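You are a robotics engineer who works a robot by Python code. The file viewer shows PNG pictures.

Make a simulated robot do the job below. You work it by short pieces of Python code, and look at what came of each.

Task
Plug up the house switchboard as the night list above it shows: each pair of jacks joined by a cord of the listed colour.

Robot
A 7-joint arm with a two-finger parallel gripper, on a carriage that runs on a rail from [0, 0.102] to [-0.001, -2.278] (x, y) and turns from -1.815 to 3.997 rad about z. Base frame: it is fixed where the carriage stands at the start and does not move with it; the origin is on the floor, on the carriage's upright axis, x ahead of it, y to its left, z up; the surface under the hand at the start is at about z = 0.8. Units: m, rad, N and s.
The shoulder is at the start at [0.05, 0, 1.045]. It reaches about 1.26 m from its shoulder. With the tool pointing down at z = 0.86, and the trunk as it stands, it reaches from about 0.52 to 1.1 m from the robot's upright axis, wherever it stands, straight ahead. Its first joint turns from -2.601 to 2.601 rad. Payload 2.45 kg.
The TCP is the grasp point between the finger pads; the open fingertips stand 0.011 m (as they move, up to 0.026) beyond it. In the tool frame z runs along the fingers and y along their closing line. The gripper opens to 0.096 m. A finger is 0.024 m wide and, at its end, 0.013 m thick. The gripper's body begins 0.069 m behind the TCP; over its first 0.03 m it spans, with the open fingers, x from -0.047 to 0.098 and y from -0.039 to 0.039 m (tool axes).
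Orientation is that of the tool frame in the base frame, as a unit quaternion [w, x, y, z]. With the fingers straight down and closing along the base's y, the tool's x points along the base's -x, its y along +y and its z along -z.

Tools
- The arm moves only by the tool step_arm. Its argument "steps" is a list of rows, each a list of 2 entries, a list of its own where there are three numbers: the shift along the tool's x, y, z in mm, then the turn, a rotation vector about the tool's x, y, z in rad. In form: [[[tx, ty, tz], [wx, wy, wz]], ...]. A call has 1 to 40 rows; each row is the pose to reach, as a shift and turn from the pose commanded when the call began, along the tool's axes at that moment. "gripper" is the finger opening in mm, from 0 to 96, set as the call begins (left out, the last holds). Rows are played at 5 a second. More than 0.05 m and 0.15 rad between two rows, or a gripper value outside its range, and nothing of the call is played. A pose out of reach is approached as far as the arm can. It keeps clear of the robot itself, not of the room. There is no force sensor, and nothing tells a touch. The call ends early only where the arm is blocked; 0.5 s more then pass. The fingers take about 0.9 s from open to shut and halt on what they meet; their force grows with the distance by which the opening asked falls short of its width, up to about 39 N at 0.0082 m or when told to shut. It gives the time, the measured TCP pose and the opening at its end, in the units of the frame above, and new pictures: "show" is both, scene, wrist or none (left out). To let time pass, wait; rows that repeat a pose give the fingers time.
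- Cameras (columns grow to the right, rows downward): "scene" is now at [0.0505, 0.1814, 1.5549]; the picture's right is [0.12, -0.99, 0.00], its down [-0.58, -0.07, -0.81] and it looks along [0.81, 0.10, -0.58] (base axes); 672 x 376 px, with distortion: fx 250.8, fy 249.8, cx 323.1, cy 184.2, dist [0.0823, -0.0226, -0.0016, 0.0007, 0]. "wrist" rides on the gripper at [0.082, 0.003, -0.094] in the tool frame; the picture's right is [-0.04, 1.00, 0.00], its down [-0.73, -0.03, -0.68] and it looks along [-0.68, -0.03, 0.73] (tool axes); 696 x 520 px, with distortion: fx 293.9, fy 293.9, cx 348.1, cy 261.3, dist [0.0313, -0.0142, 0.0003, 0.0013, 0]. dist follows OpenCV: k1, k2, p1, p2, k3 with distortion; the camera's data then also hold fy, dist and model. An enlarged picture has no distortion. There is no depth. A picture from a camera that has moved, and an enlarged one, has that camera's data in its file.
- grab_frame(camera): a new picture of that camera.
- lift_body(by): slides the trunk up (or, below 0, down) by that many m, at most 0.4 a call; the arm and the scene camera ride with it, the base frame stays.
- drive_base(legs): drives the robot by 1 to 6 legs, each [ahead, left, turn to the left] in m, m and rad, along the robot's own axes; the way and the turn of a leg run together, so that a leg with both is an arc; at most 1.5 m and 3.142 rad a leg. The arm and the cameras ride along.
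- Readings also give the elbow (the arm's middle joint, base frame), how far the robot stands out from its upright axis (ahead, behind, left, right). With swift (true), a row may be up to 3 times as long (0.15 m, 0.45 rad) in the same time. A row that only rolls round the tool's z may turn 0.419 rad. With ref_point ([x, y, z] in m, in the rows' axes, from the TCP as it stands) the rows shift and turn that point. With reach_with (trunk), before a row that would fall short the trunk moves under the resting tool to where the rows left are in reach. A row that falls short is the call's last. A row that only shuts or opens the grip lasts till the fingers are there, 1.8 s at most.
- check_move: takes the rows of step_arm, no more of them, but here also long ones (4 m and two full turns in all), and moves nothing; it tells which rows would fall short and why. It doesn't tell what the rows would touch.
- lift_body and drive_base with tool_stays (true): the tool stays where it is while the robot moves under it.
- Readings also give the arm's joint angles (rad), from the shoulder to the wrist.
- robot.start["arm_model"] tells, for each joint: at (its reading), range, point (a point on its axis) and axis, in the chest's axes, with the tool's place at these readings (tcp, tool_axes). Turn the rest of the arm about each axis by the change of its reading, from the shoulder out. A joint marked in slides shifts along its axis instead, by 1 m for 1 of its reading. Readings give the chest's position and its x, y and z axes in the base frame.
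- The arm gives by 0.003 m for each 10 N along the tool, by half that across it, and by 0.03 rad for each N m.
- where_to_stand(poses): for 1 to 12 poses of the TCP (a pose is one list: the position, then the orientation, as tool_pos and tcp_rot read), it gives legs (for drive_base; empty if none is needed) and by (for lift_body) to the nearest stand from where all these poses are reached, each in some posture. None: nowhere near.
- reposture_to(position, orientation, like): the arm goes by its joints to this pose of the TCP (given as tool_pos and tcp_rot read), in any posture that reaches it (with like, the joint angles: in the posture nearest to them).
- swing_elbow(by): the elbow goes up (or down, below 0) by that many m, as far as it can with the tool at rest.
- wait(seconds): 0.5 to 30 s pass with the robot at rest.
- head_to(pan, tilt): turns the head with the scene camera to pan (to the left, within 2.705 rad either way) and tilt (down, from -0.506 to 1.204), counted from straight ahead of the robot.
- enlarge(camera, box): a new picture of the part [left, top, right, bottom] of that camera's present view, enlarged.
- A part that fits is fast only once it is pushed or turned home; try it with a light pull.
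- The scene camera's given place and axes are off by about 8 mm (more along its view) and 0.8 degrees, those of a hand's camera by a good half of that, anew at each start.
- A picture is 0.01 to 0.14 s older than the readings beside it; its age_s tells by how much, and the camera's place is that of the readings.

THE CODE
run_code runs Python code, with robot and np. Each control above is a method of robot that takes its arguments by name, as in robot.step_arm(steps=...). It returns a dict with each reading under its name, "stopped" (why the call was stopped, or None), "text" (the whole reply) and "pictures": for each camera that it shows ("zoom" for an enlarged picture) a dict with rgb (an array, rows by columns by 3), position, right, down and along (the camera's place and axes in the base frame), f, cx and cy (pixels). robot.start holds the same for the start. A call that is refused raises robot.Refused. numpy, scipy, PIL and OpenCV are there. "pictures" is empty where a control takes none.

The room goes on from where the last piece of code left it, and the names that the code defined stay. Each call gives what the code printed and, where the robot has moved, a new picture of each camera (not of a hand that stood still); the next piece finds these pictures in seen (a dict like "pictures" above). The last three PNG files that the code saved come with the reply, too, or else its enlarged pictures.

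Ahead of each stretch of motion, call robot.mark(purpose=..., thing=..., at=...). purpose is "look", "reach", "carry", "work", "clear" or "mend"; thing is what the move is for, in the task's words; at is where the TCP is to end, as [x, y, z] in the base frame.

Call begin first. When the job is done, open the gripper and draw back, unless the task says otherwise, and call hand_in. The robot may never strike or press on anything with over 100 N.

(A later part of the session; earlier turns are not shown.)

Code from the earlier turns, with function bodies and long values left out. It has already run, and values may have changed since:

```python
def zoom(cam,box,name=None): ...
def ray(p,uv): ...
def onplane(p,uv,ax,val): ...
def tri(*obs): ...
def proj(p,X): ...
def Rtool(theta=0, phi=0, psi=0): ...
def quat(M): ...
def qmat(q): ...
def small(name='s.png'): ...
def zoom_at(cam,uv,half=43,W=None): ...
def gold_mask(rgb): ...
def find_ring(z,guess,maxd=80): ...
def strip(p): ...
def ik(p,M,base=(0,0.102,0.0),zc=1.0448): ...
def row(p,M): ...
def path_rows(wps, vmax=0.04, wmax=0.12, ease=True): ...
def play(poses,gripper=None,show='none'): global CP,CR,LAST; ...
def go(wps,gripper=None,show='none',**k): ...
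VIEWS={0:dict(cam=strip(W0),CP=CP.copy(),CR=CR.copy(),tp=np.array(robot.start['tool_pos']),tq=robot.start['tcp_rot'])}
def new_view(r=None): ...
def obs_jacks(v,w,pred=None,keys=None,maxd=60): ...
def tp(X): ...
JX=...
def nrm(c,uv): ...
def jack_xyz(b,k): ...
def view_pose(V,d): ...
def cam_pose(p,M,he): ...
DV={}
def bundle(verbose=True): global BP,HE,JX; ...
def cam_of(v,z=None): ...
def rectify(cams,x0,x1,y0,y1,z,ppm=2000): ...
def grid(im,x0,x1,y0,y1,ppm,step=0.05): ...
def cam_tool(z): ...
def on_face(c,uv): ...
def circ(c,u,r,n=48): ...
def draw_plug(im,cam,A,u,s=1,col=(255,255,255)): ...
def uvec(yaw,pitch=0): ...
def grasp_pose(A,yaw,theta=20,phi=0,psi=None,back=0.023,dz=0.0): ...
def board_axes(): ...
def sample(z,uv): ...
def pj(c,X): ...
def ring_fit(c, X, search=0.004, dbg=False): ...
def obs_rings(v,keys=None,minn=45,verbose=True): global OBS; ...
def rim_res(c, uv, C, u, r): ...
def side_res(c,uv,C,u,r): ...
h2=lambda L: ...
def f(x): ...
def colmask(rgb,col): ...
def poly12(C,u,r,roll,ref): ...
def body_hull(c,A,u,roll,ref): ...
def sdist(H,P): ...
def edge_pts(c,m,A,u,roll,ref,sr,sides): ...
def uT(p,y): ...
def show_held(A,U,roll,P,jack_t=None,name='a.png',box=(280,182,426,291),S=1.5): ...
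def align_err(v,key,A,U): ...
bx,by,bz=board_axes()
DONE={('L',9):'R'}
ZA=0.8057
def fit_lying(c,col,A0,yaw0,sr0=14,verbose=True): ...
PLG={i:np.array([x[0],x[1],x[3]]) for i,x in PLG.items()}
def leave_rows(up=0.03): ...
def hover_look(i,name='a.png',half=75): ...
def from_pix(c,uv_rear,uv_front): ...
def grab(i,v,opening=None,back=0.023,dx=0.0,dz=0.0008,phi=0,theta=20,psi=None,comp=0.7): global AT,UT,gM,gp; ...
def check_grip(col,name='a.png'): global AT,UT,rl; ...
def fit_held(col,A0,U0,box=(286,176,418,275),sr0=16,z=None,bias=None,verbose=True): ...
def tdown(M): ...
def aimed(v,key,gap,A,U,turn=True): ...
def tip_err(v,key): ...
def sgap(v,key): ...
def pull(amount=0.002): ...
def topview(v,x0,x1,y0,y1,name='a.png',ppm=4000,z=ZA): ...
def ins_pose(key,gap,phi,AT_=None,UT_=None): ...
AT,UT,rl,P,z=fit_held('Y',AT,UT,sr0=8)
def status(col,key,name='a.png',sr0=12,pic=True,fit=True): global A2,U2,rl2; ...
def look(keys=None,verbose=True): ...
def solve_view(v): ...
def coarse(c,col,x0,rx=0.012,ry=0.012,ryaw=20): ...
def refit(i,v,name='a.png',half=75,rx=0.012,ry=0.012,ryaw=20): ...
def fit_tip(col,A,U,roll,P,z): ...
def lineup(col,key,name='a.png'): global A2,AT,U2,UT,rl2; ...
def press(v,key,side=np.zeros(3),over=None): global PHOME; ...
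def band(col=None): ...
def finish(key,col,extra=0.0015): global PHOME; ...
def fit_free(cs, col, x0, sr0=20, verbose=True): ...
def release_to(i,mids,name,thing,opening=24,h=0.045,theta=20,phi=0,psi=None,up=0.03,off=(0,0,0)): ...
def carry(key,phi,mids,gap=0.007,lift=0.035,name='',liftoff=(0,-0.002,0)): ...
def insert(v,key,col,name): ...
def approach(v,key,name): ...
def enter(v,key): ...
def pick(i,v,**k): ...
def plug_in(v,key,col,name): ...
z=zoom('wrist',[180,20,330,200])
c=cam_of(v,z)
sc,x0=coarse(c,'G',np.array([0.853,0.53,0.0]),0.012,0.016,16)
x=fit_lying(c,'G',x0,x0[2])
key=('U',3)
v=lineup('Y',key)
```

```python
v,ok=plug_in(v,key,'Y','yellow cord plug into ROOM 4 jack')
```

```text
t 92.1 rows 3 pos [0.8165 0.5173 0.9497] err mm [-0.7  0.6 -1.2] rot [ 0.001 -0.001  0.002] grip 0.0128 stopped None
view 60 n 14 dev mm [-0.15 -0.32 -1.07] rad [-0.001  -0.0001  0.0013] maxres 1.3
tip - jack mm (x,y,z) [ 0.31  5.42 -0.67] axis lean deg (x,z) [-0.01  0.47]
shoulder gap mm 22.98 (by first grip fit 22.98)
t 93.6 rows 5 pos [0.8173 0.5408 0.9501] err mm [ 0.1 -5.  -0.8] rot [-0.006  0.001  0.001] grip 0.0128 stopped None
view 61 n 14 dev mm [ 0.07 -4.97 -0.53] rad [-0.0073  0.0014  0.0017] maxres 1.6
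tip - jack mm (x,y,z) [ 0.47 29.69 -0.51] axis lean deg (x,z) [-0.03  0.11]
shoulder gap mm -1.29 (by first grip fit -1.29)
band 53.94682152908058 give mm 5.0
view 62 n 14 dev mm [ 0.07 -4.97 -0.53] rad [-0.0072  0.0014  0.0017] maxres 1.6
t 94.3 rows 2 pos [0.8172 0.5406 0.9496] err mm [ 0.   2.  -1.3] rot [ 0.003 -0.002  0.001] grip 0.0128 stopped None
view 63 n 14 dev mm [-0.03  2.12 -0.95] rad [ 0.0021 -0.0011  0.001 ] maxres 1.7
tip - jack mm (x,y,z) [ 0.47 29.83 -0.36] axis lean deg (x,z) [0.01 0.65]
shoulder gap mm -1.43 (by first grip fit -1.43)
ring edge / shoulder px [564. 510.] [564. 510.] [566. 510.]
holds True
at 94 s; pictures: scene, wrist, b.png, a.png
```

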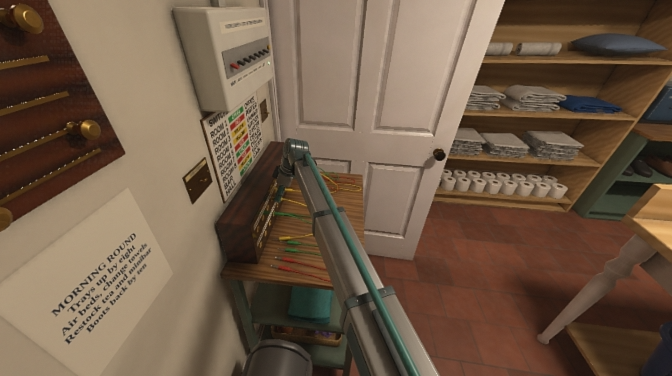

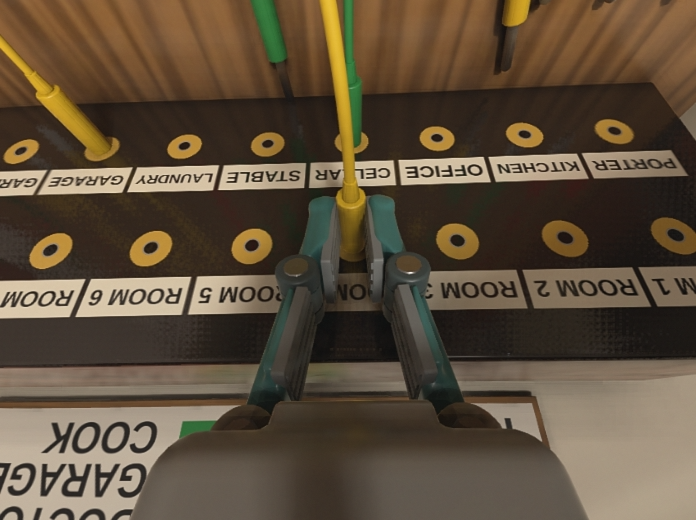

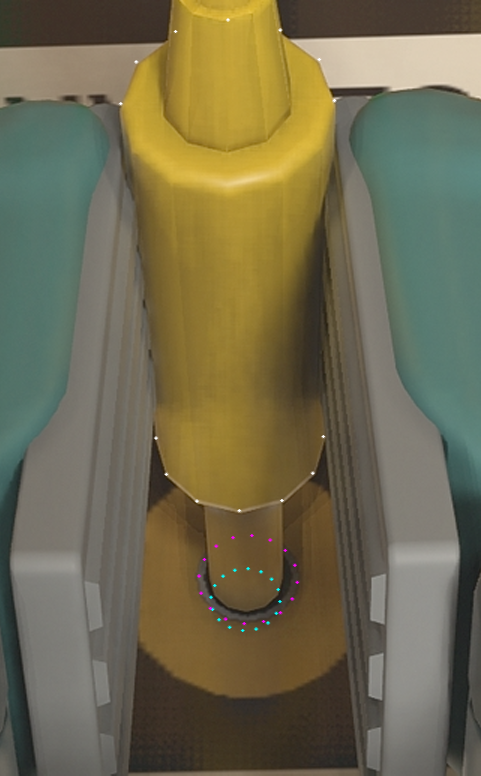

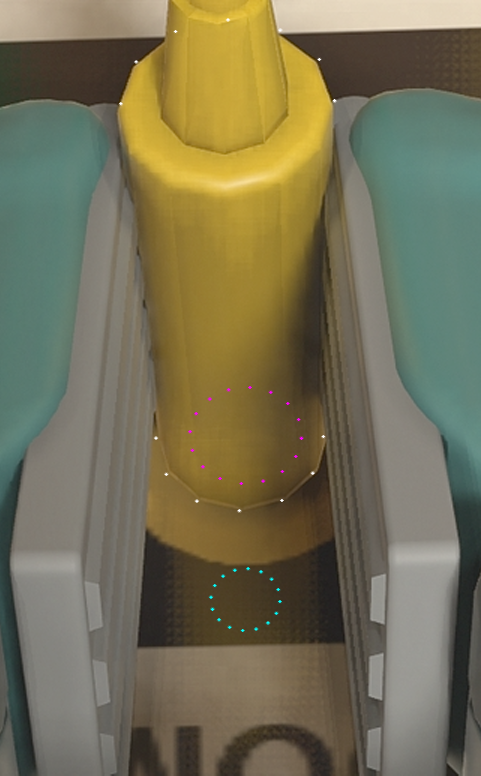

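```python
cw=cam_of(v)
print(onplane(cw,(516,17),2,ZA),onplane(cw,(504,68),2,ZA))
z=zoom('wrist',[470,0,630,120],'a.png')
zs=zoom('scene',[255,205,345,280],'b.png')
c59=cam_of(59);print([onplane(c59,uv,2,ZA) for uv in ((472,57),(451,98),(538,14),(510,68),(602,12),(562,66))])
```

```text
[0.7202 0.5262 0.8057] [0.7145 0.5549 0.8057]
[array([0.7373, 0.5102, 0.8057]), array([0.7429, 0.5375, 0.8057]), array([0.7076, 0.4886, 0.8057]), array([0.7099, 0.5182, 0.8057]), array([0.6717, 0.4888, 0.8057]), array([0.6764, 0.5185, 0.8057])]
at 94 s; pictures: a.png, b.png
```

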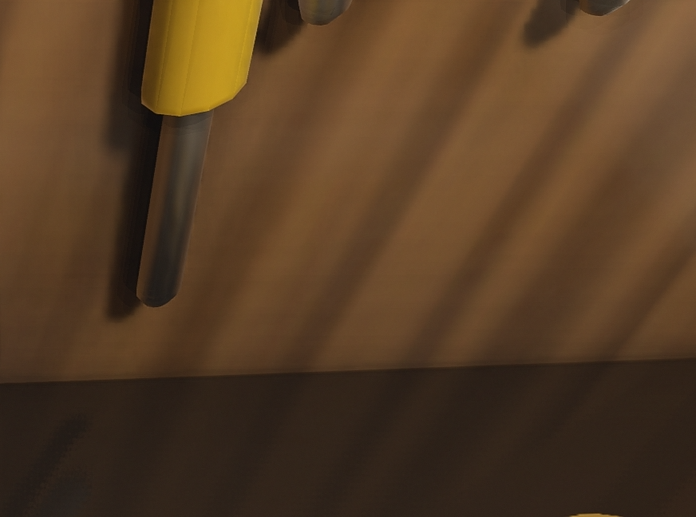

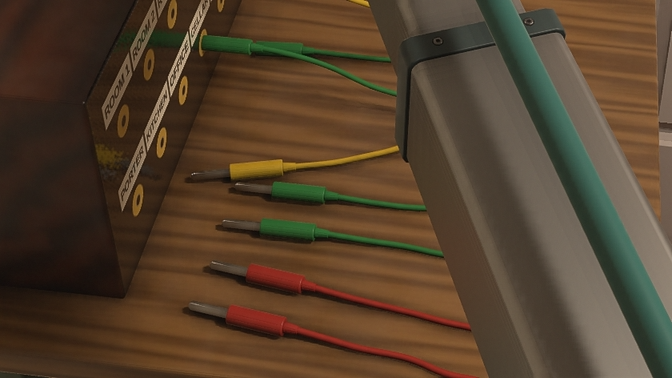

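```python
PLG[5]=np.array([0.720,0.526,np.radians(11)])
r=release_to(4,[(np.array([0.735,0.475,0.96]),Rtool(20,0,0))],'yellow cord plug in ROOM 4 jack','green cord plug',opening=20,h=0.04)
v=look(verbose=False);sc=refit(4,v);refit(5,v,None);refit(3,v,None)
topview(v,0.65,0.79,0.41,0.55,'b.png',ppm=4500)
```

```text
t 95.1 rows 1 pos [0.8178 0.5388 0.9506] err mm [ 0.6  0.2 -0.3] rot [ 0.004 -0.003 -0.003] grip 0.0199 stopped None
Lmax 0.8568
t 97.3 rows 8 pos [0.7084 0.4477 0.8649] err mm [ 0.3  0.7 -1.1] rot [ 0.005 -0.004  0.003] grip 0.0199 stopped None
view 64 n 8 dev mm [0.22 0.2  0.09] rad [ 0.0034 -0.0032  0.0028] maxres 1.4
4 score 1.00 G A [0.708  0.4907] yaw -0.6 n 26 14 58 med 1.18 mean -1.18
5 score 0.41 Y A [0.7174 0.5284] yaw -2.5 n 7 0 25 med 0.83 mean 0.65
3 score 1.00 G A [0.6721 0.4912] yaw -0.6 n 19 18 52 med 0.98 mean -0.97
at 97 s; pictures: scene, wrist, a.png, b.png
```

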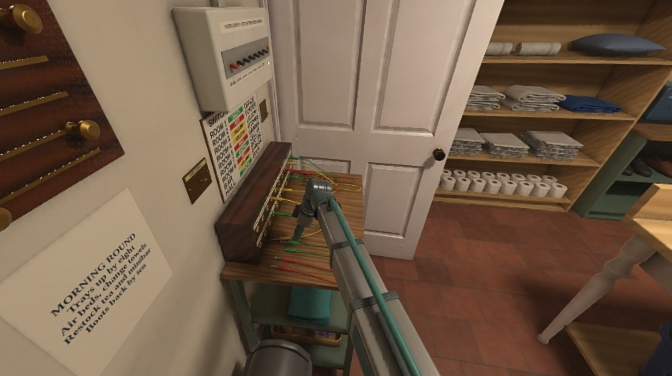

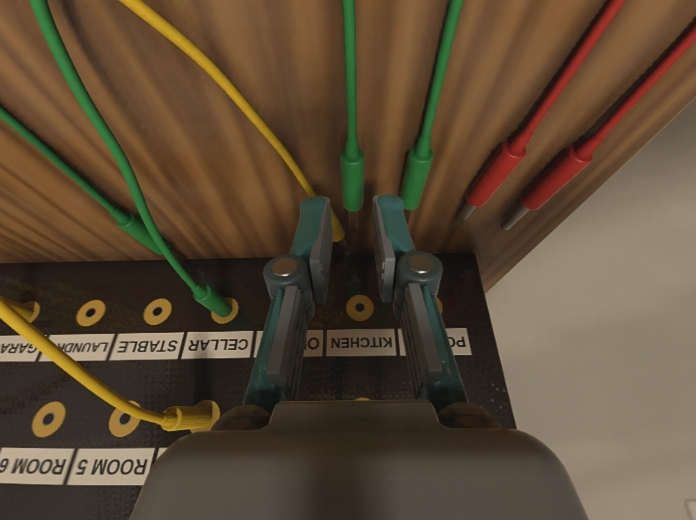

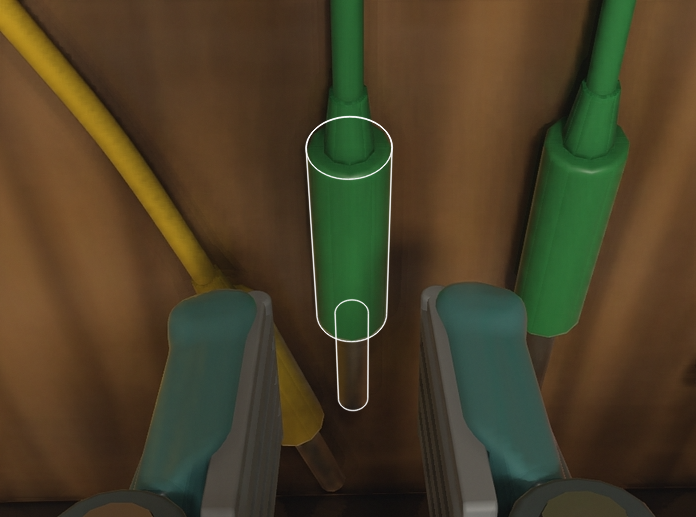

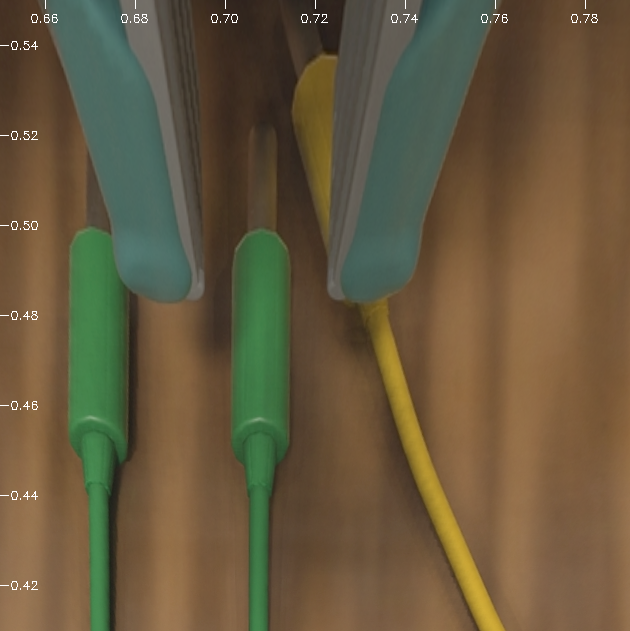

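```python
PLG[5]=np.array([0.720,0.528,np.radians(14)])
v=pick(4,v,back=0.0235,dx=-0.001)
key=('L',2)
r=carry(key,0,[],lift=0.035,name='green cord plug to OFFICE jack')
v=lineup('G',key)
```

```text
t 98.5 rows 4 pos [0.7055 0.4596 0.8284] err mm [-1.   0.7  0. ] rot [ 0.002 -0.003  0.004] grip 0.0199 stopped None
t 99.5 rows 1 pos [0.7058 0.4596 0.8282] err mm [-0.7  0.7 -0.2] rot [ 0.002 -0.003  0.002] grip 0.0127 stopped None
view 65 n 5 dev mm [-0.24  0.57  0.16] rad [ 0.003  -0.002   0.0017] maxres 0.7
expected [-21.98   0.3   32.12]
held A mm [-21.82   0.33  32.75] pitch deg 20.40 yaw 0.39 n 41 29 5 rms 0.52
held A mm [-21.85   0.34  32.79] pitch deg 20.37 yaw 0.39 n 41 29 5 rms 0.53
plug front [0.7063 0.4913 0.8053] axis [ 0.0014  1.     -0.0035]
Lmax 0.8031
t 101.1 rows 6 pos [0.76   0.5044 0.8728] err mm [-0.7  0.2  0.4] rot [ 0.003 -0.001 -0.002] grip 0.0127 stopped None
view 66 n 11 dev mm [ 0.01  0.08 -0.01] rad [ 0.0029 -0.0006 -0.0015] maxres 2.3
held A mm [-21.33   0.25  32.31] pitch deg 20.83 yaw 0.20 n 48 31 9 rms 0.26
tip edge off 2.9 px (sd 0.4) -> 0.4; A [-21.58   0.29  32.41] pitch 20.27 yaw 0.26
tip - jack mm (x,y,z) [ 0.23 -7.24  0.39] axis lean deg (x,z) [0.22 0.27]
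aim err [ 0.23 -7.24  1.09]
at 101 s; pictures: scene, wrist, c.png, a.png
```

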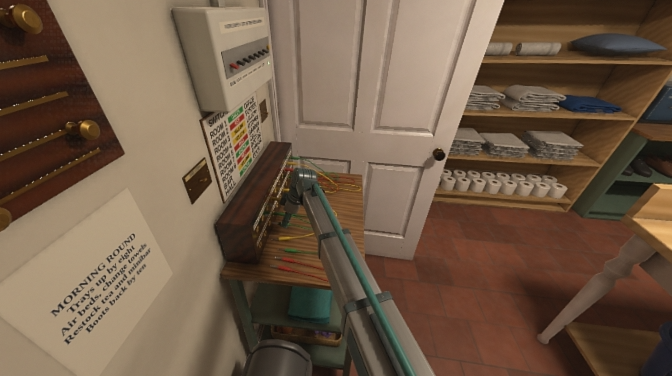

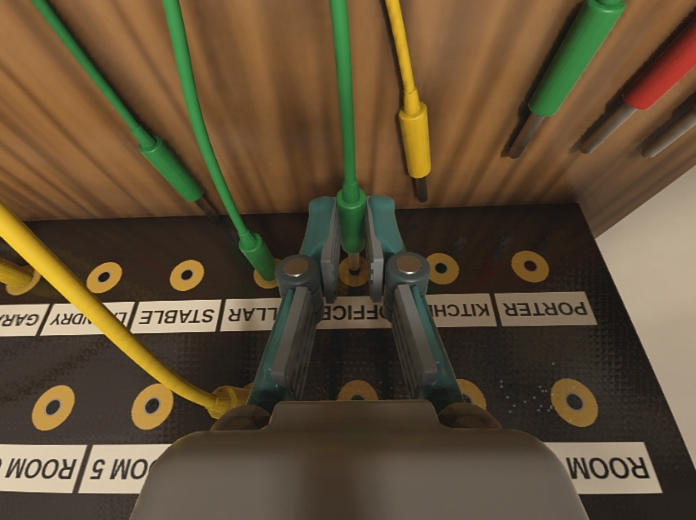

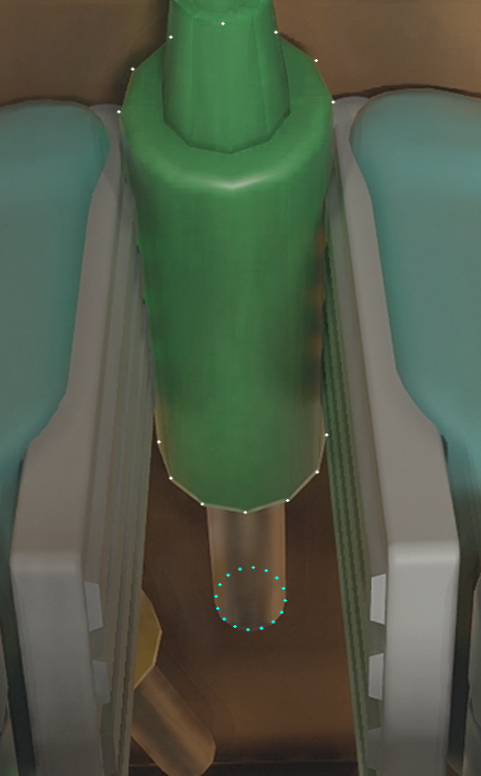

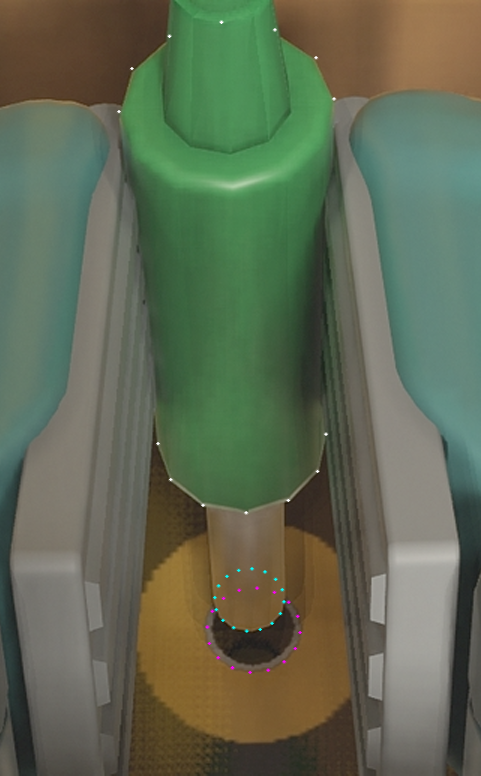

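```python
v,ok=plug_in(v,key,'G','green cord plug into OFFICE jack')
def find_plug(i,v,guess=None,half=95,rx=0.02,ry=0.025,ryaw=24):
    if guess is not None: PLG[i]=np.array(guess)
    return refit(i,v,None,half,rx,ry,ryaw)
find_plug(5,v)
```

```text
t 102.2 rows 3 pos [0.7598 0.5179 0.8709] err mm [-0.4  0.9 -0.4] rot [ 0.005 -0.004 -0.003] grip 0.0127 stopped None
view 67 n 10 dev mm [ 0.09 -0.47 -0.19] rad [ 0.0059 -0.0018 -0.0027] maxres 2.1
held A mm [-21.22   0.18  32.19] pitch deg 20.91 yaw 0.03 n 47 31 8 rms 0.28
tip - jack mm (x,y,z) [ 0.1   4.6  -0.95] axis lean deg (x,z) [ 0.52 -0.2 ]
shoulder gap mm 23.80 (by first grip fit 23.38)
t 103.8 rows 5 pos [0.7599 0.5417 0.8717] err mm [-0.3 -4.7  0.4] rot [-0.006 -0.002 -0.001] grip 0.0127 stopped None
view 68 n 10 dev mm [ 0.14 -5.66  0.4 ] rad [-0.008  -0.0008 -0.0003] maxres 1.7
held A mm [-20.92   0.75  31.43] pitch deg 20.37 yaw 0.73 n 36 31 14 rms 0.44
tip - jack mm (x,y,z) [-0.94 28.01 -0.31] axis lean deg (x,z) [-0.32 -0.45]
shoulder gap mm 0.38 (by first grip fit -0.57)
band 58.84378284236254 give mm 5.7
view 69 n 10 dev mm [ 0.13 -5.67  0.41] rad [-0.0082 -0.0008 -0.0004] maxres 1.8
t 104.4 rows 2 pos [0.76   0.5416 0.8714] err mm [-0.2  3.1  0.1] rot [-0.004 -0.003  0.   ] grip 0.0127 stopped None
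view 70 n 10 dev mm [0.19 2.12 0.25] rad [-0.0048 -0.0004  0.0011] maxres 1.8
held A mm [-20.96   0.78  31.46] pitch deg 20.34 yaw 0.78 n 35 31 14 rms 0.52
tip - jack mm (x,y,z) [-1.03 28.04 -0.27] axis lean deg (x,z) [-0.45 -0.24]
shoulder gap mm 0.35 (by first grip fit -0.55)
ring edge / shoulder px [573. 514.] [573. 514.] [574. 514.]
holds True
5 score 0.96 Y A [0.7208 0.5274] yaw 14.9 n 31 14 86 med 0.30 mean 0.12
at 104 s; pictures: scene, wrist, b.png, a.png
```

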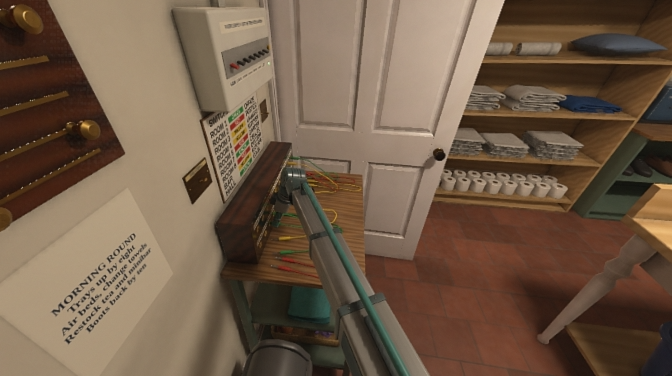

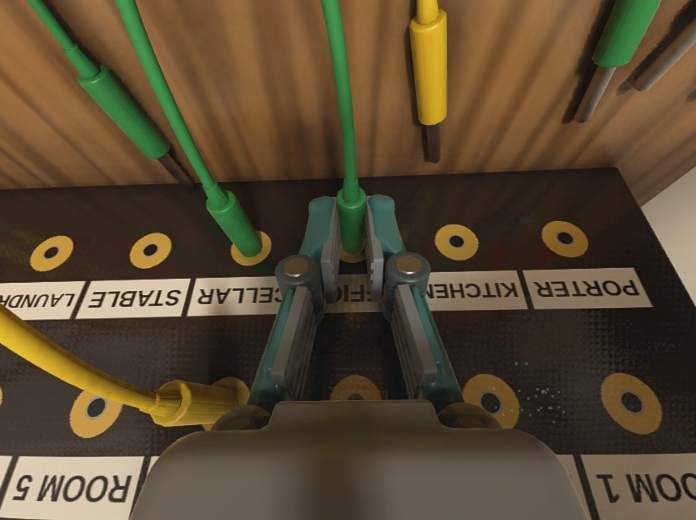

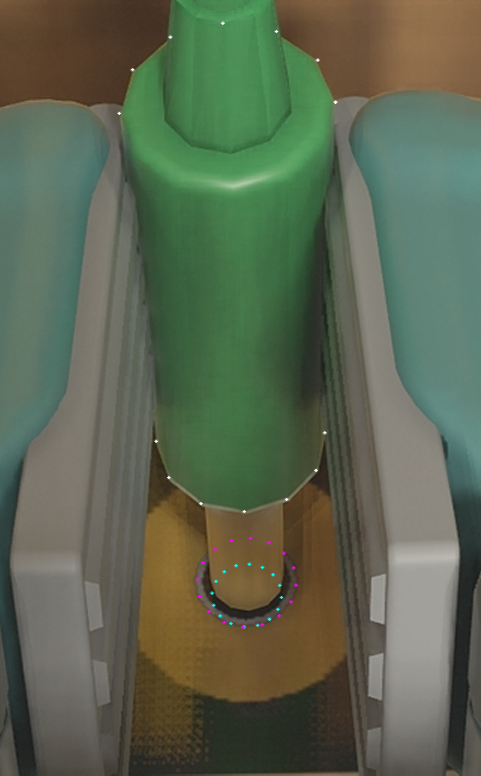

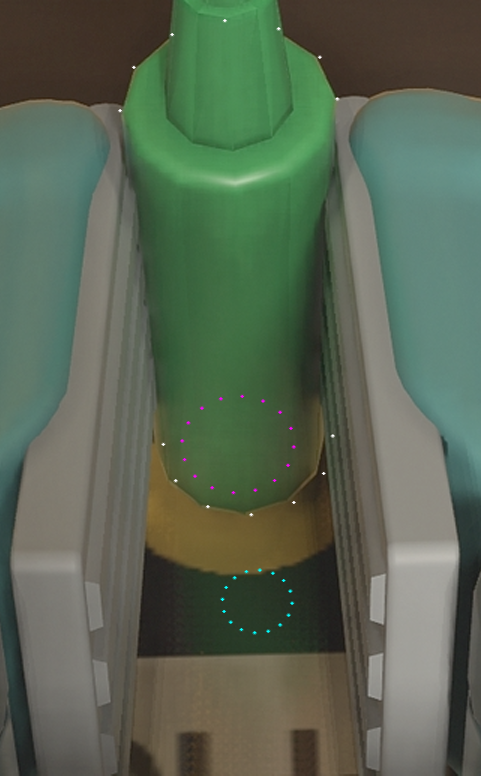

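```python
r=release_to(5,[],'green cord plug in OFFICE jack','other yellow cord plug',opening=22,h=0.036,psi=9,off=(-0.005,0,0),up=0.032)
v=look(verbose=False);sc=refit(5,v);find_plug(3,v,[0.667,0.505,0.05])
topview(v,0.58,0.79,0.41,0.56,'b.png',ppm=3500)
```

```text
t 105.1 rows 1 pos [0.7608 0.5384 0.8711] err mm [ 0.6 -0.1 -0.2] rot [-0.    -0.001 -0.002] grip 0.0214 stopped None
Lmax 0.798
t 106.7 rows 5 pos [0.7241 0.4877 0.861 ] err mm [-0.5  1.8 -1.2] rot [ 0.003 -0.001  0.004] grip 0.0214 stopped None
view 71 n 5 dev mm [ 0.29  1.67 -1.25] rad [ 0.0027 -0.0023  0.0014] maxres 0.6
5 score 1.00 Y A [0.721  0.5274] yaw 14.6 n 32 13 58 med 0.41 mean 0.31
3 score 0.99 G A [0.6554 0.5049] yaw 13.1 n 26 14 47 med 1.30 mean -1.24
at 107 s; pictures: scene, wrist, a.png, b.png
```

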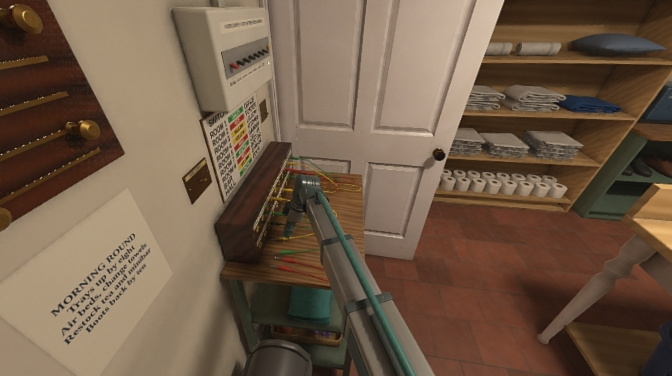

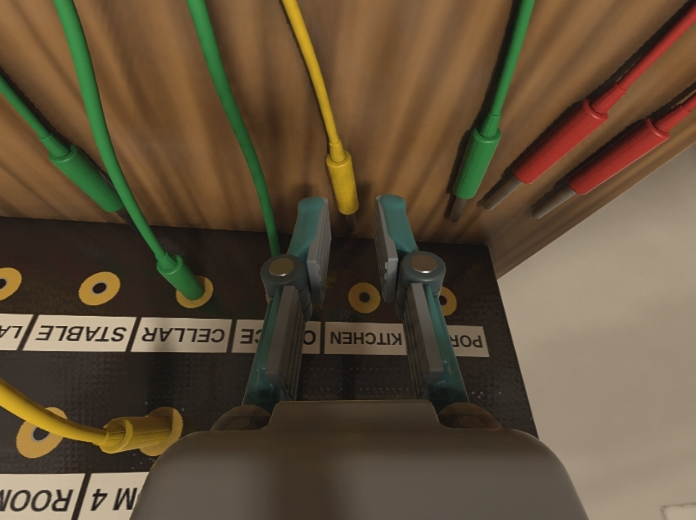

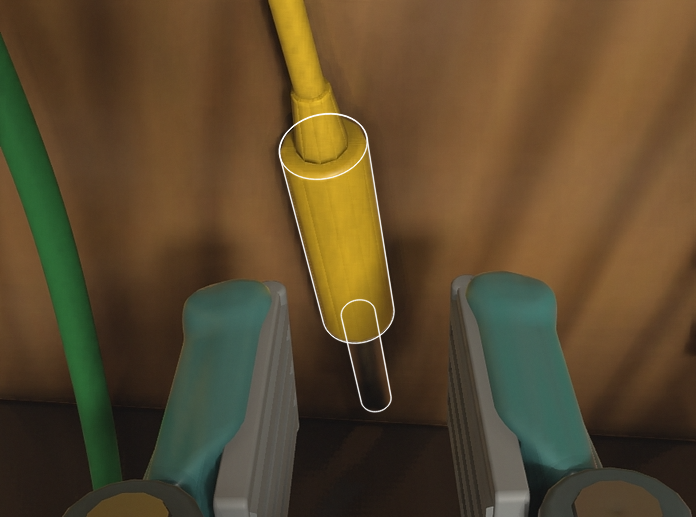

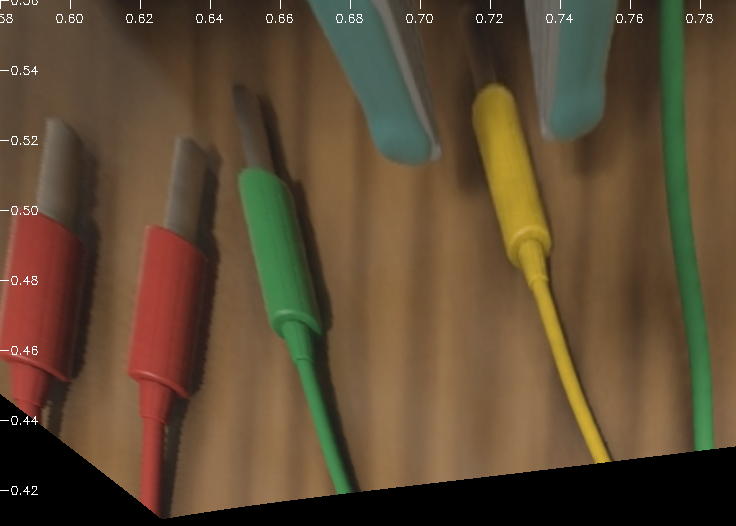

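```python
v=pick(5,v,back=0.022,psi=11)
key=('L',1)
r=carry(key,0,[],lift=0.025,liftoff=(-0.004,-0.004,0),name='yellow cord plug to KITCHEN jack')
v=lineup('Y',key)
```

```text
t 107.8 rows 4 pos [0.7288 0.5002 0.8286] err mm [0.9 3.3 0.2] rot [ 0.001 -0.004  0.   ] grip 0.0214 stopped None
t 108.6 rows 1 pos [0.7288 0.5002 0.8284] err mm [0.9 3.3 0. ] rot [ 0.001 -0.004  0.   ] grip 0.013 stopped None
view 72 n 4 dev mm [0.74 1.62 0.35] rad [ 0.0013 -0.0017  0.0001] maxres 0.8
expected [-20.57   0.3   31.61]
held A mm [-19.84   0.07  31.77] pitch deg 21.16 yaw -0.15 n 56 31 7 rms 0.20
held A mm [-19.89   0.08  31.84] pitch deg 21.10 yaw -0.13 n 55 31 8 rms 0.23
plug front [0.7229 0.5276 0.8056] axis [-0.1885  0.9819 -0.0183]
Lmax 0.7626
t 110.2 rows 6 pos [0.7042 0.5079 0.8709] err mm [-0.5  1.8 -0.9] rot [ 0.001 -0.003 -0.   ] grip 0.013 stopped None
view 73 n 9 dev mm [ 0.06  0.27 -0.76] rad [ 0.0003 -0.0028  0.0001] maxres 1.7
held A mm [-20.14   0.13  32.27] pitch deg 21.07 yaw 0.01 n 58 31 9 rms 0.16
tip edge off 4.4 px (sd 0.4) -> 0.0; A [-21.52   0.13  33.72] pitch 19.68 yaw 0.06
tip - jack mm (x,y,z) [-0.03 -4.53 -1.32] axis lean deg (x,z) [-0.21  1.44]
aim err [-0.04 -4.53 -0.62]
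at 110 s; pictures: scene, wrist, c.png, a.png
```

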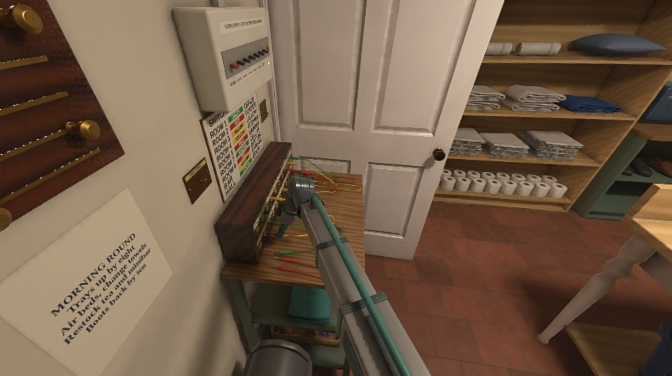

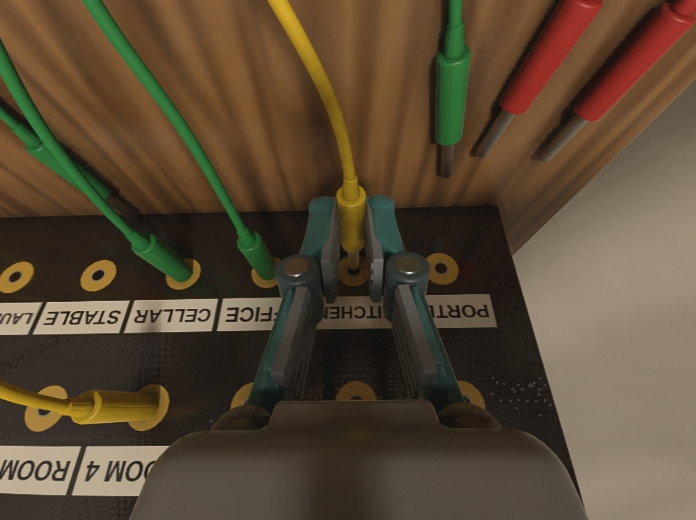

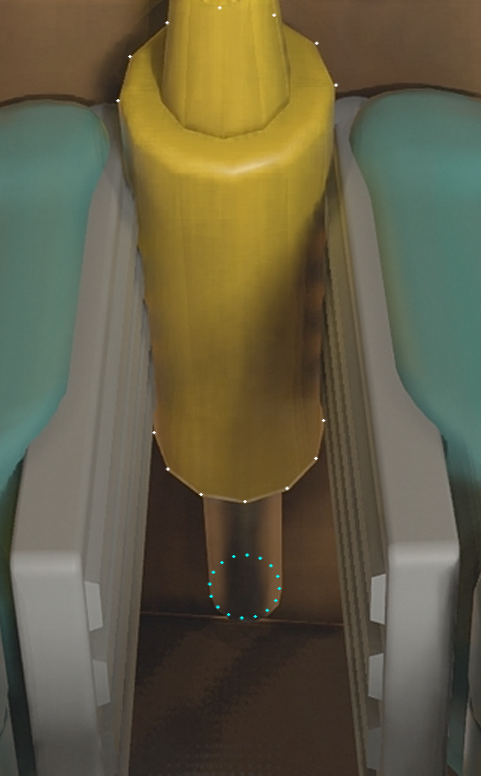

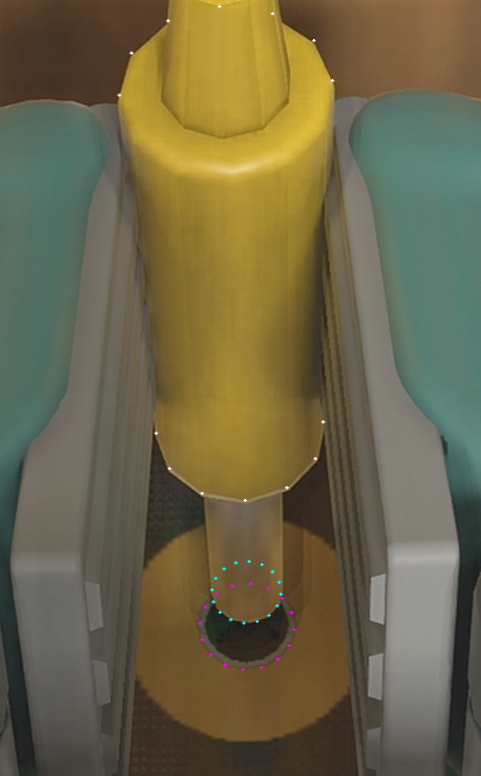

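```python
v,ok=plug_in(v,key,'Y','yellow cord plug into KITCHEN jack')
```

```text
t 111.3 rows 3 pos [0.7036 0.5167 0.8711] err mm [-0.9  0.6 -1.3] rot [-0.001 -0.003 -0.   ] grip 0.013 stopped None
view 74 n 8 dev mm [ 0.38  0.51 -0.73] rad [-0.0022 -0.003   0.0006] maxres 1.3
tip - jack mm (x,y,z) [-0.    5.69 -0.82] axis lean deg (x,z) [-0.24  1.29]
shoulder gap mm 22.71 (by first grip fit 22.71)
t 112.8 rows 5 pos [0.7039 0.5412 0.8723] err mm [-0.5 -4.  -0.1] rot [-0.01  -0.006 -0.004] grip 0.013 stopped None
view 75 n 8 dev mm [ 0.43 -3.54 -0.25] rad [-0.0109 -0.0035 -0.0012] maxres 1.5
tip - jack mm (x,y,z) [ 0.17 30.51 -0.86] axis lean deg (x,z) [-0.13  0.8 ]
shoulder gap mm -2.11 (by first grip fit -2.11)
band 58.14278672452872 give mm 3.5
view 76 n 8 dev mm [ 0.46 -3.54 -0.24] rad [-0.011  -0.0035 -0.001 ] maxres 1.2
t 113.3 rows 2 pos [0.7039 0.5411 0.872 ] err mm [-0.5  1.6 -0.4] rot [-0.003 -0.004 -0.003] grip 0.013 stopped None
view 77 n 8 dev mm [ 0.46  2.13 -0.43] rad [-0.0063 -0.0035 -0.0007] maxres 1.5
tip - jack mm (x,y,z) [ 0.17 30.55 -0.76] axis lean deg (x,z) [-0.16  1.06]
shoulder gap mm -2.15 (by first grip fit -2.15)
ring edge / shoulder px [558. 500.] [558. 500.] [558. 500.]
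holds True
at 113 s; pictures: scene, wrist, b.png, a.png
```

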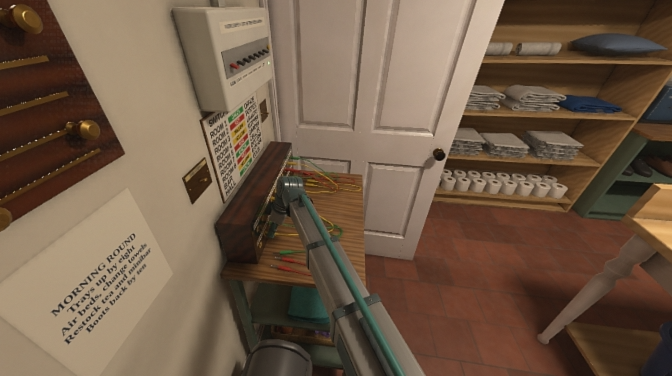

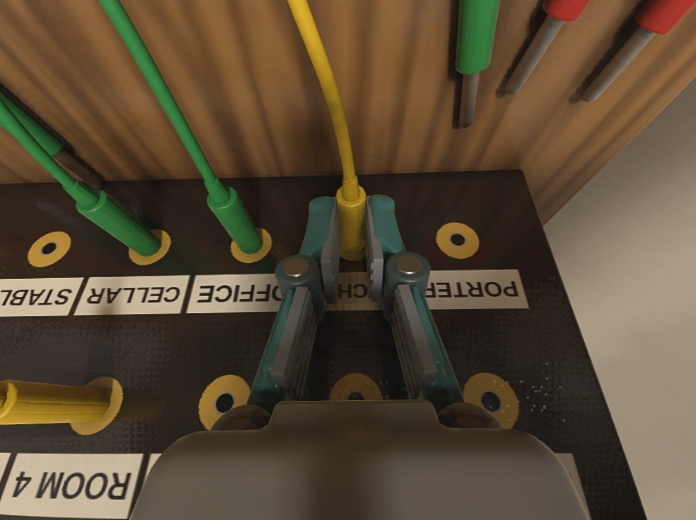

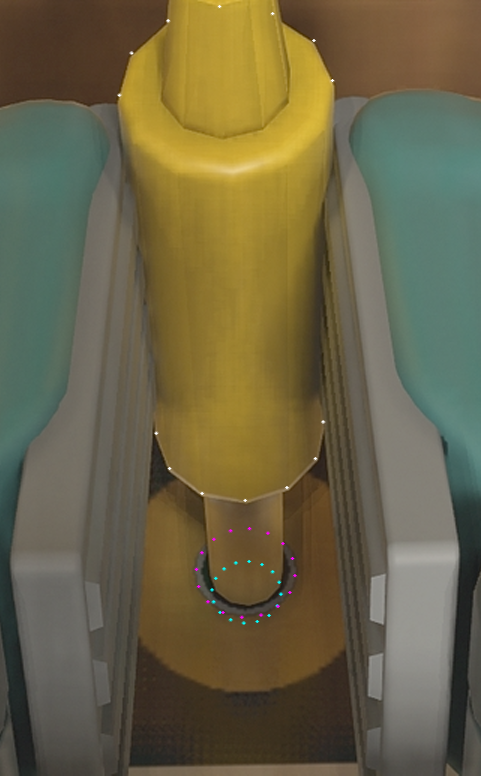

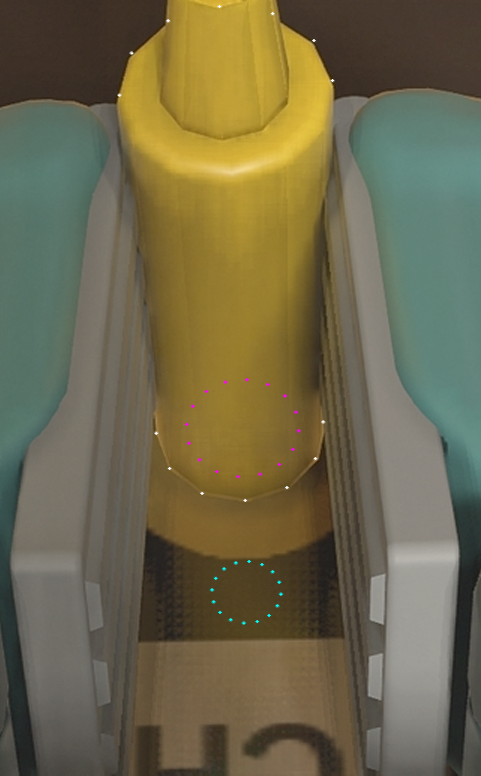

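```python
r=release_to(3,[],'yellow cord plug in KITCHEN jack','other green cord plug',opening=20.5,h=0.038,up=0.032)
v=look(verbose=False);sc=refit(3,v);refit(2,v,None);refit(1,v,None)
topview(v,0.57,0.75,0.41,0.56,'b.png',ppm=3500)
```

```text
t 114.1 rows 1 pos [0.7043 0.5401 0.872 ] err mm [-0.1  0.6 -0.4] rot [ 0.     0.002 -0.005] grip 0.0204 stopped None
Lmax 0.7487
t 115.9 rows 6 pos [0.6635 0.4633 0.8636] err mm [-1.7  0.4 -0.5] rot [ 0.002 -0.004 -0.003] grip 0.0204 stopped None
view 78 n 5 dev mm [-0.94  0.55 -0.16] rad [ 0.0005 -0.0016 -0.001 ] maxres 1.1
3 score 1.00 G A [0.6552 0.506 ] yaw 13.0 n 25 19 43 med 1.68 mean -1.68
2 score 1.00 R A [0.6304 0.4898] yaw -7.8 n 6 11 72 med 0.53 mean -0.19
1 score 1.00 R A [0.5948 0.4947] yaw -8.1 n 24 12 74 med 0.25 mean 0.14
at 116 s; pictures: scene, wrist, a.png, b.png
```

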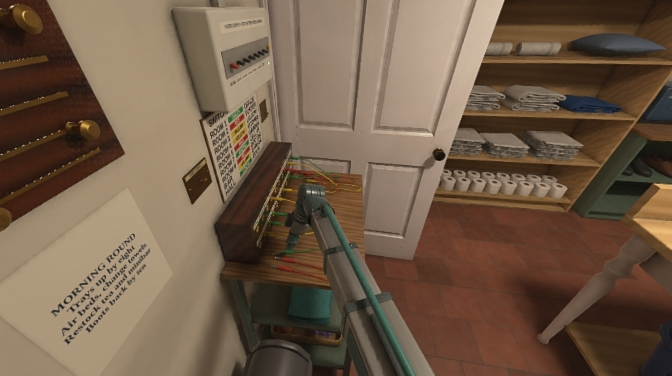

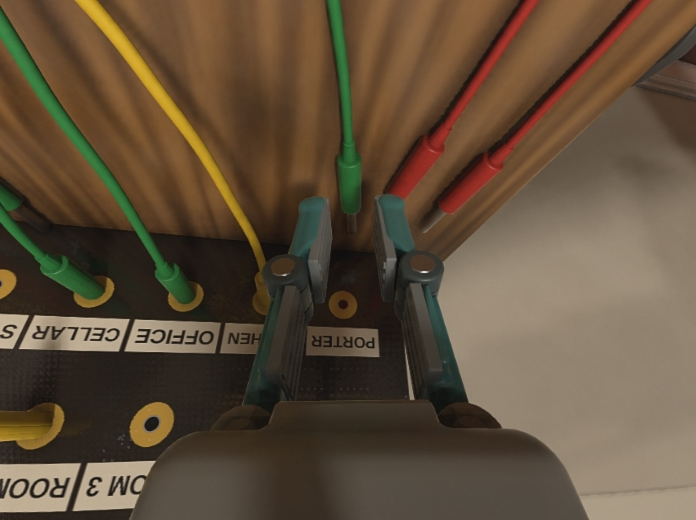

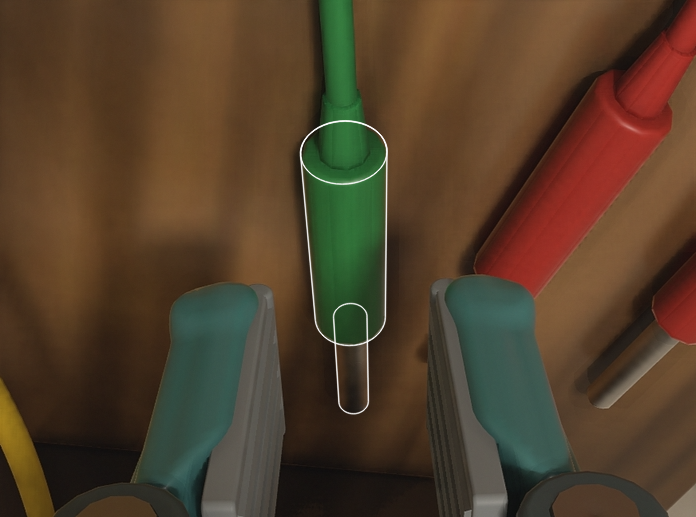

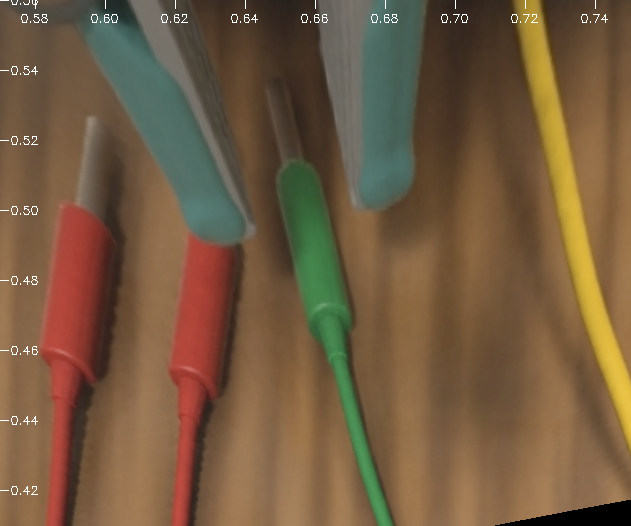

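```python
v=pick(3,v,back=0.0235,psi=10,dx=0.002)
key=('U',0)
r=carry(key,0,[(np.array([0.655,0.482,0.925]),Rtool(20,0,3))],lift=0.04,name='green cord plug to ROOM 1 jack')
v=lineup('G',key)
```

```text
t 117.0 rows 4 pos [0.6657 0.4751 0.8292] err mm [1.1 0.4 0.8] rot [ 0.001 -0.    -0.001] grip 0.0204 stopped None
t 117.9 rows 1 pos [0.6652 0.4751 0.829 ] err mm [0.6 0.4 0.6] rot [ 0.001 -0.    -0.001] grip 0.0132 stopped None
view 79 n 4 dev mm [ 0.45  0.72 -0.04] rad [ 0.0003 -0.0002  0.0004] maxres 1.1
expected [-21.98   0.3   32.12]
held A mm [-23.29   0.58  33.09] pitch deg 20.26 yaw 0.85 n 43 29 10 rms 0.66
held A mm [-23.03   0.49  32.84] pitch deg 20.57 yaw 0.71 n 40 29 7 rms 0.62
plug front [0.6588 0.5077 0.8053] axis [-0.1863  0.9824 -0.0096]
Lmax 0.7121
t 119.7 rows 7 pos [0.6485 0.5019 0.9495] err mm [-0.1 -1.1 -0.4] rot [-0.001 -0.003 -0.004] grip 0.013 stopped None
view 80 n 10 dev mm [-0.23 -0.08 -0.86] rad [-0.0007 -0.0012 -0.0022] maxres 2.0
held A mm [-22.27   0.2   32.01] pitch deg 20.97 yaw 0.13 n 56 31 11 rms 0.31
tip edge off 3.8 px (sd 0.6) -> 0.4; A [-23.27   0.21  33.  ] pitch 20.00 yaw 0.19
tip - jack mm (x,y,z) [ 0.48 -6.82 -0.78] axis lean deg (x,z) [0.65 0.53]
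aim err [ 0.48 -6.82 -0.08]
at 120 s; pictures: scene, wrist, c.png, a.png
```

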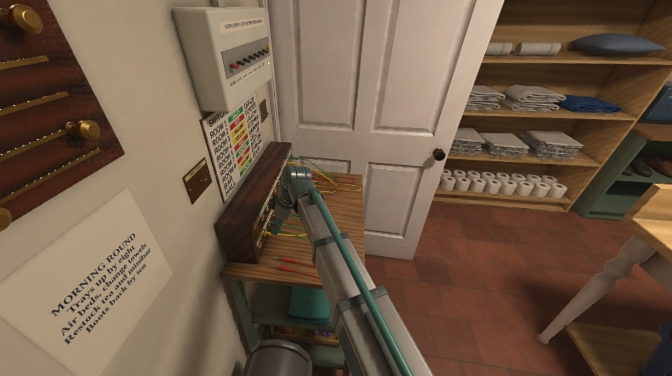

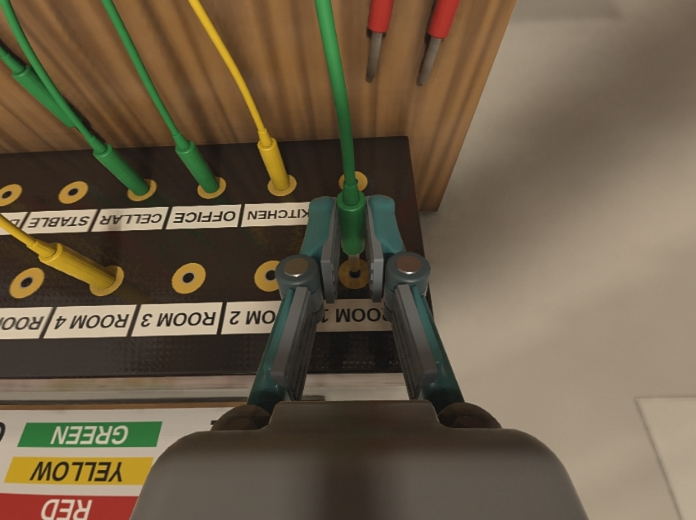

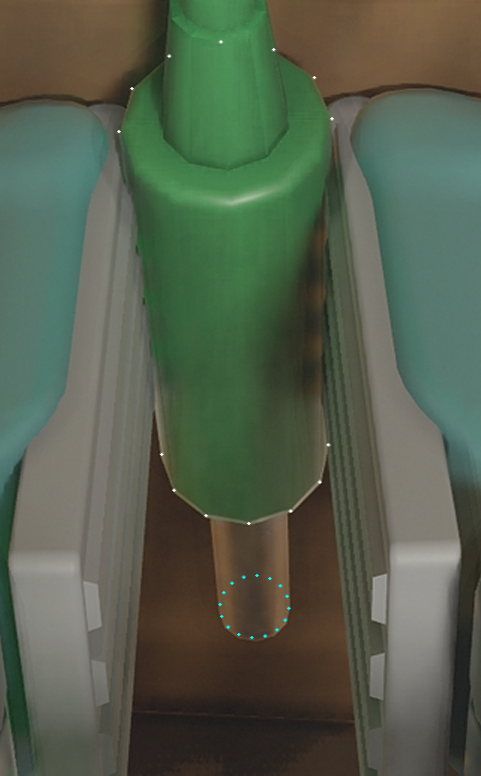

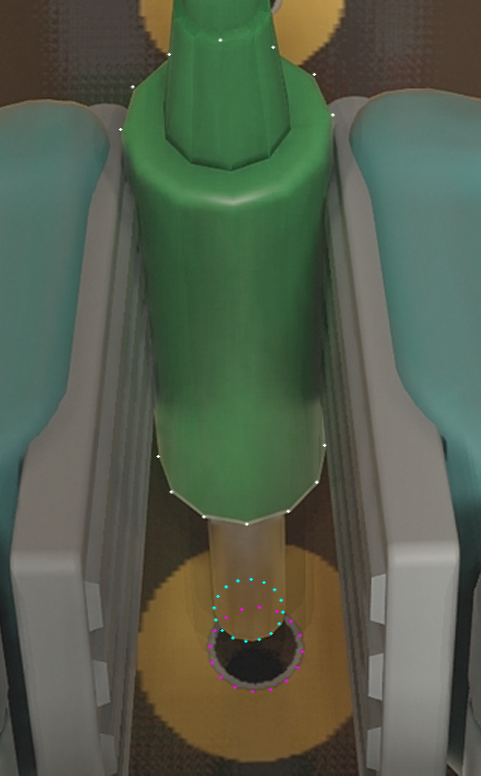

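```python
v,ok=plug_in(v,key,'G','green cord plug into ROOM 1 jack')
```

```text
t 120.8 rows 3 pos [0.6493 0.515  0.9497] err mm [ 1.5 -0.3 -0.3] rot [-0.002 -0.002 -0.002] grip 0.013 stopped None
view 81 n 8 dev mm [ 0.41 -0.85 -0.28] rad [-0.0028 -0.0011 -0.0007] maxres 0.8
held A mm [-22.68   0.21  32.48] pitch deg 20.88 yaw 0.12 n 58 31 14 rms 0.36
tip - jack mm (x,y,z) [ 0.27  3.95 -0.4 ] axis lean deg (x,z) [ 0.63 -0.47]
shoulder gap mm 24.45 (by first grip fit 23.72)
t 122.1 rows 5 pos [0.6479 0.5398 0.9514] err mm [ 0.1 -4.7  1.4] rot [-0.015 -0.001  0.001] grip 0.013 stopped None
view 82 n 8 dev mm [ 0.64 -5.4   0.13] rad [-0.0127  0.0013  0.0022] maxres 1.1
held A mm [-22.2    0.3   32.17] pitch deg 21.23 yaw 0.25 n 33 31 7 rms 0.35
tip - jack mm (x,y,z) [ 0.12 27.83 -0.64] axis lean deg (x,z) [ 0.33 -1.39]
shoulder gap mm 0.56 (by first grip fit -0.72)
band 57.90027000689781 give mm 5.4
view 83 n 8 dev mm [ 0.66 -5.4   0.15] rad [-0.0128  0.0014  0.0022] maxres 1.2
t 123.3 rows 2 pos [0.6468 0.5386 0.9492] err mm [-1.   1.7 -0.8] rot [ 0.001 -0.002  0.002] grip 0.013 stopped None
view 84 n 8 dev mm [ 0.53  1.85 -0.53] rad [ 0.0005 -0.0007  0.0016] maxres 1.2
held A mm [-22.35   0.3   32.36] pitch deg 21.14 yaw 0.25 n 35 28 9 rms 0.47
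tip - jack mm (x,y,z) [ 0.08 27.98 -0.59] axis lean deg (x,z) [ 0.37 -0.55]
shoulder gap mm 0.41 (by first grip fit -0.67)
ring edge / shoulder px [579. 521.] [579. 521.] [582. 521.]
holds True
at 123 s; pictures: scene, wrist, b.png, a.png
```

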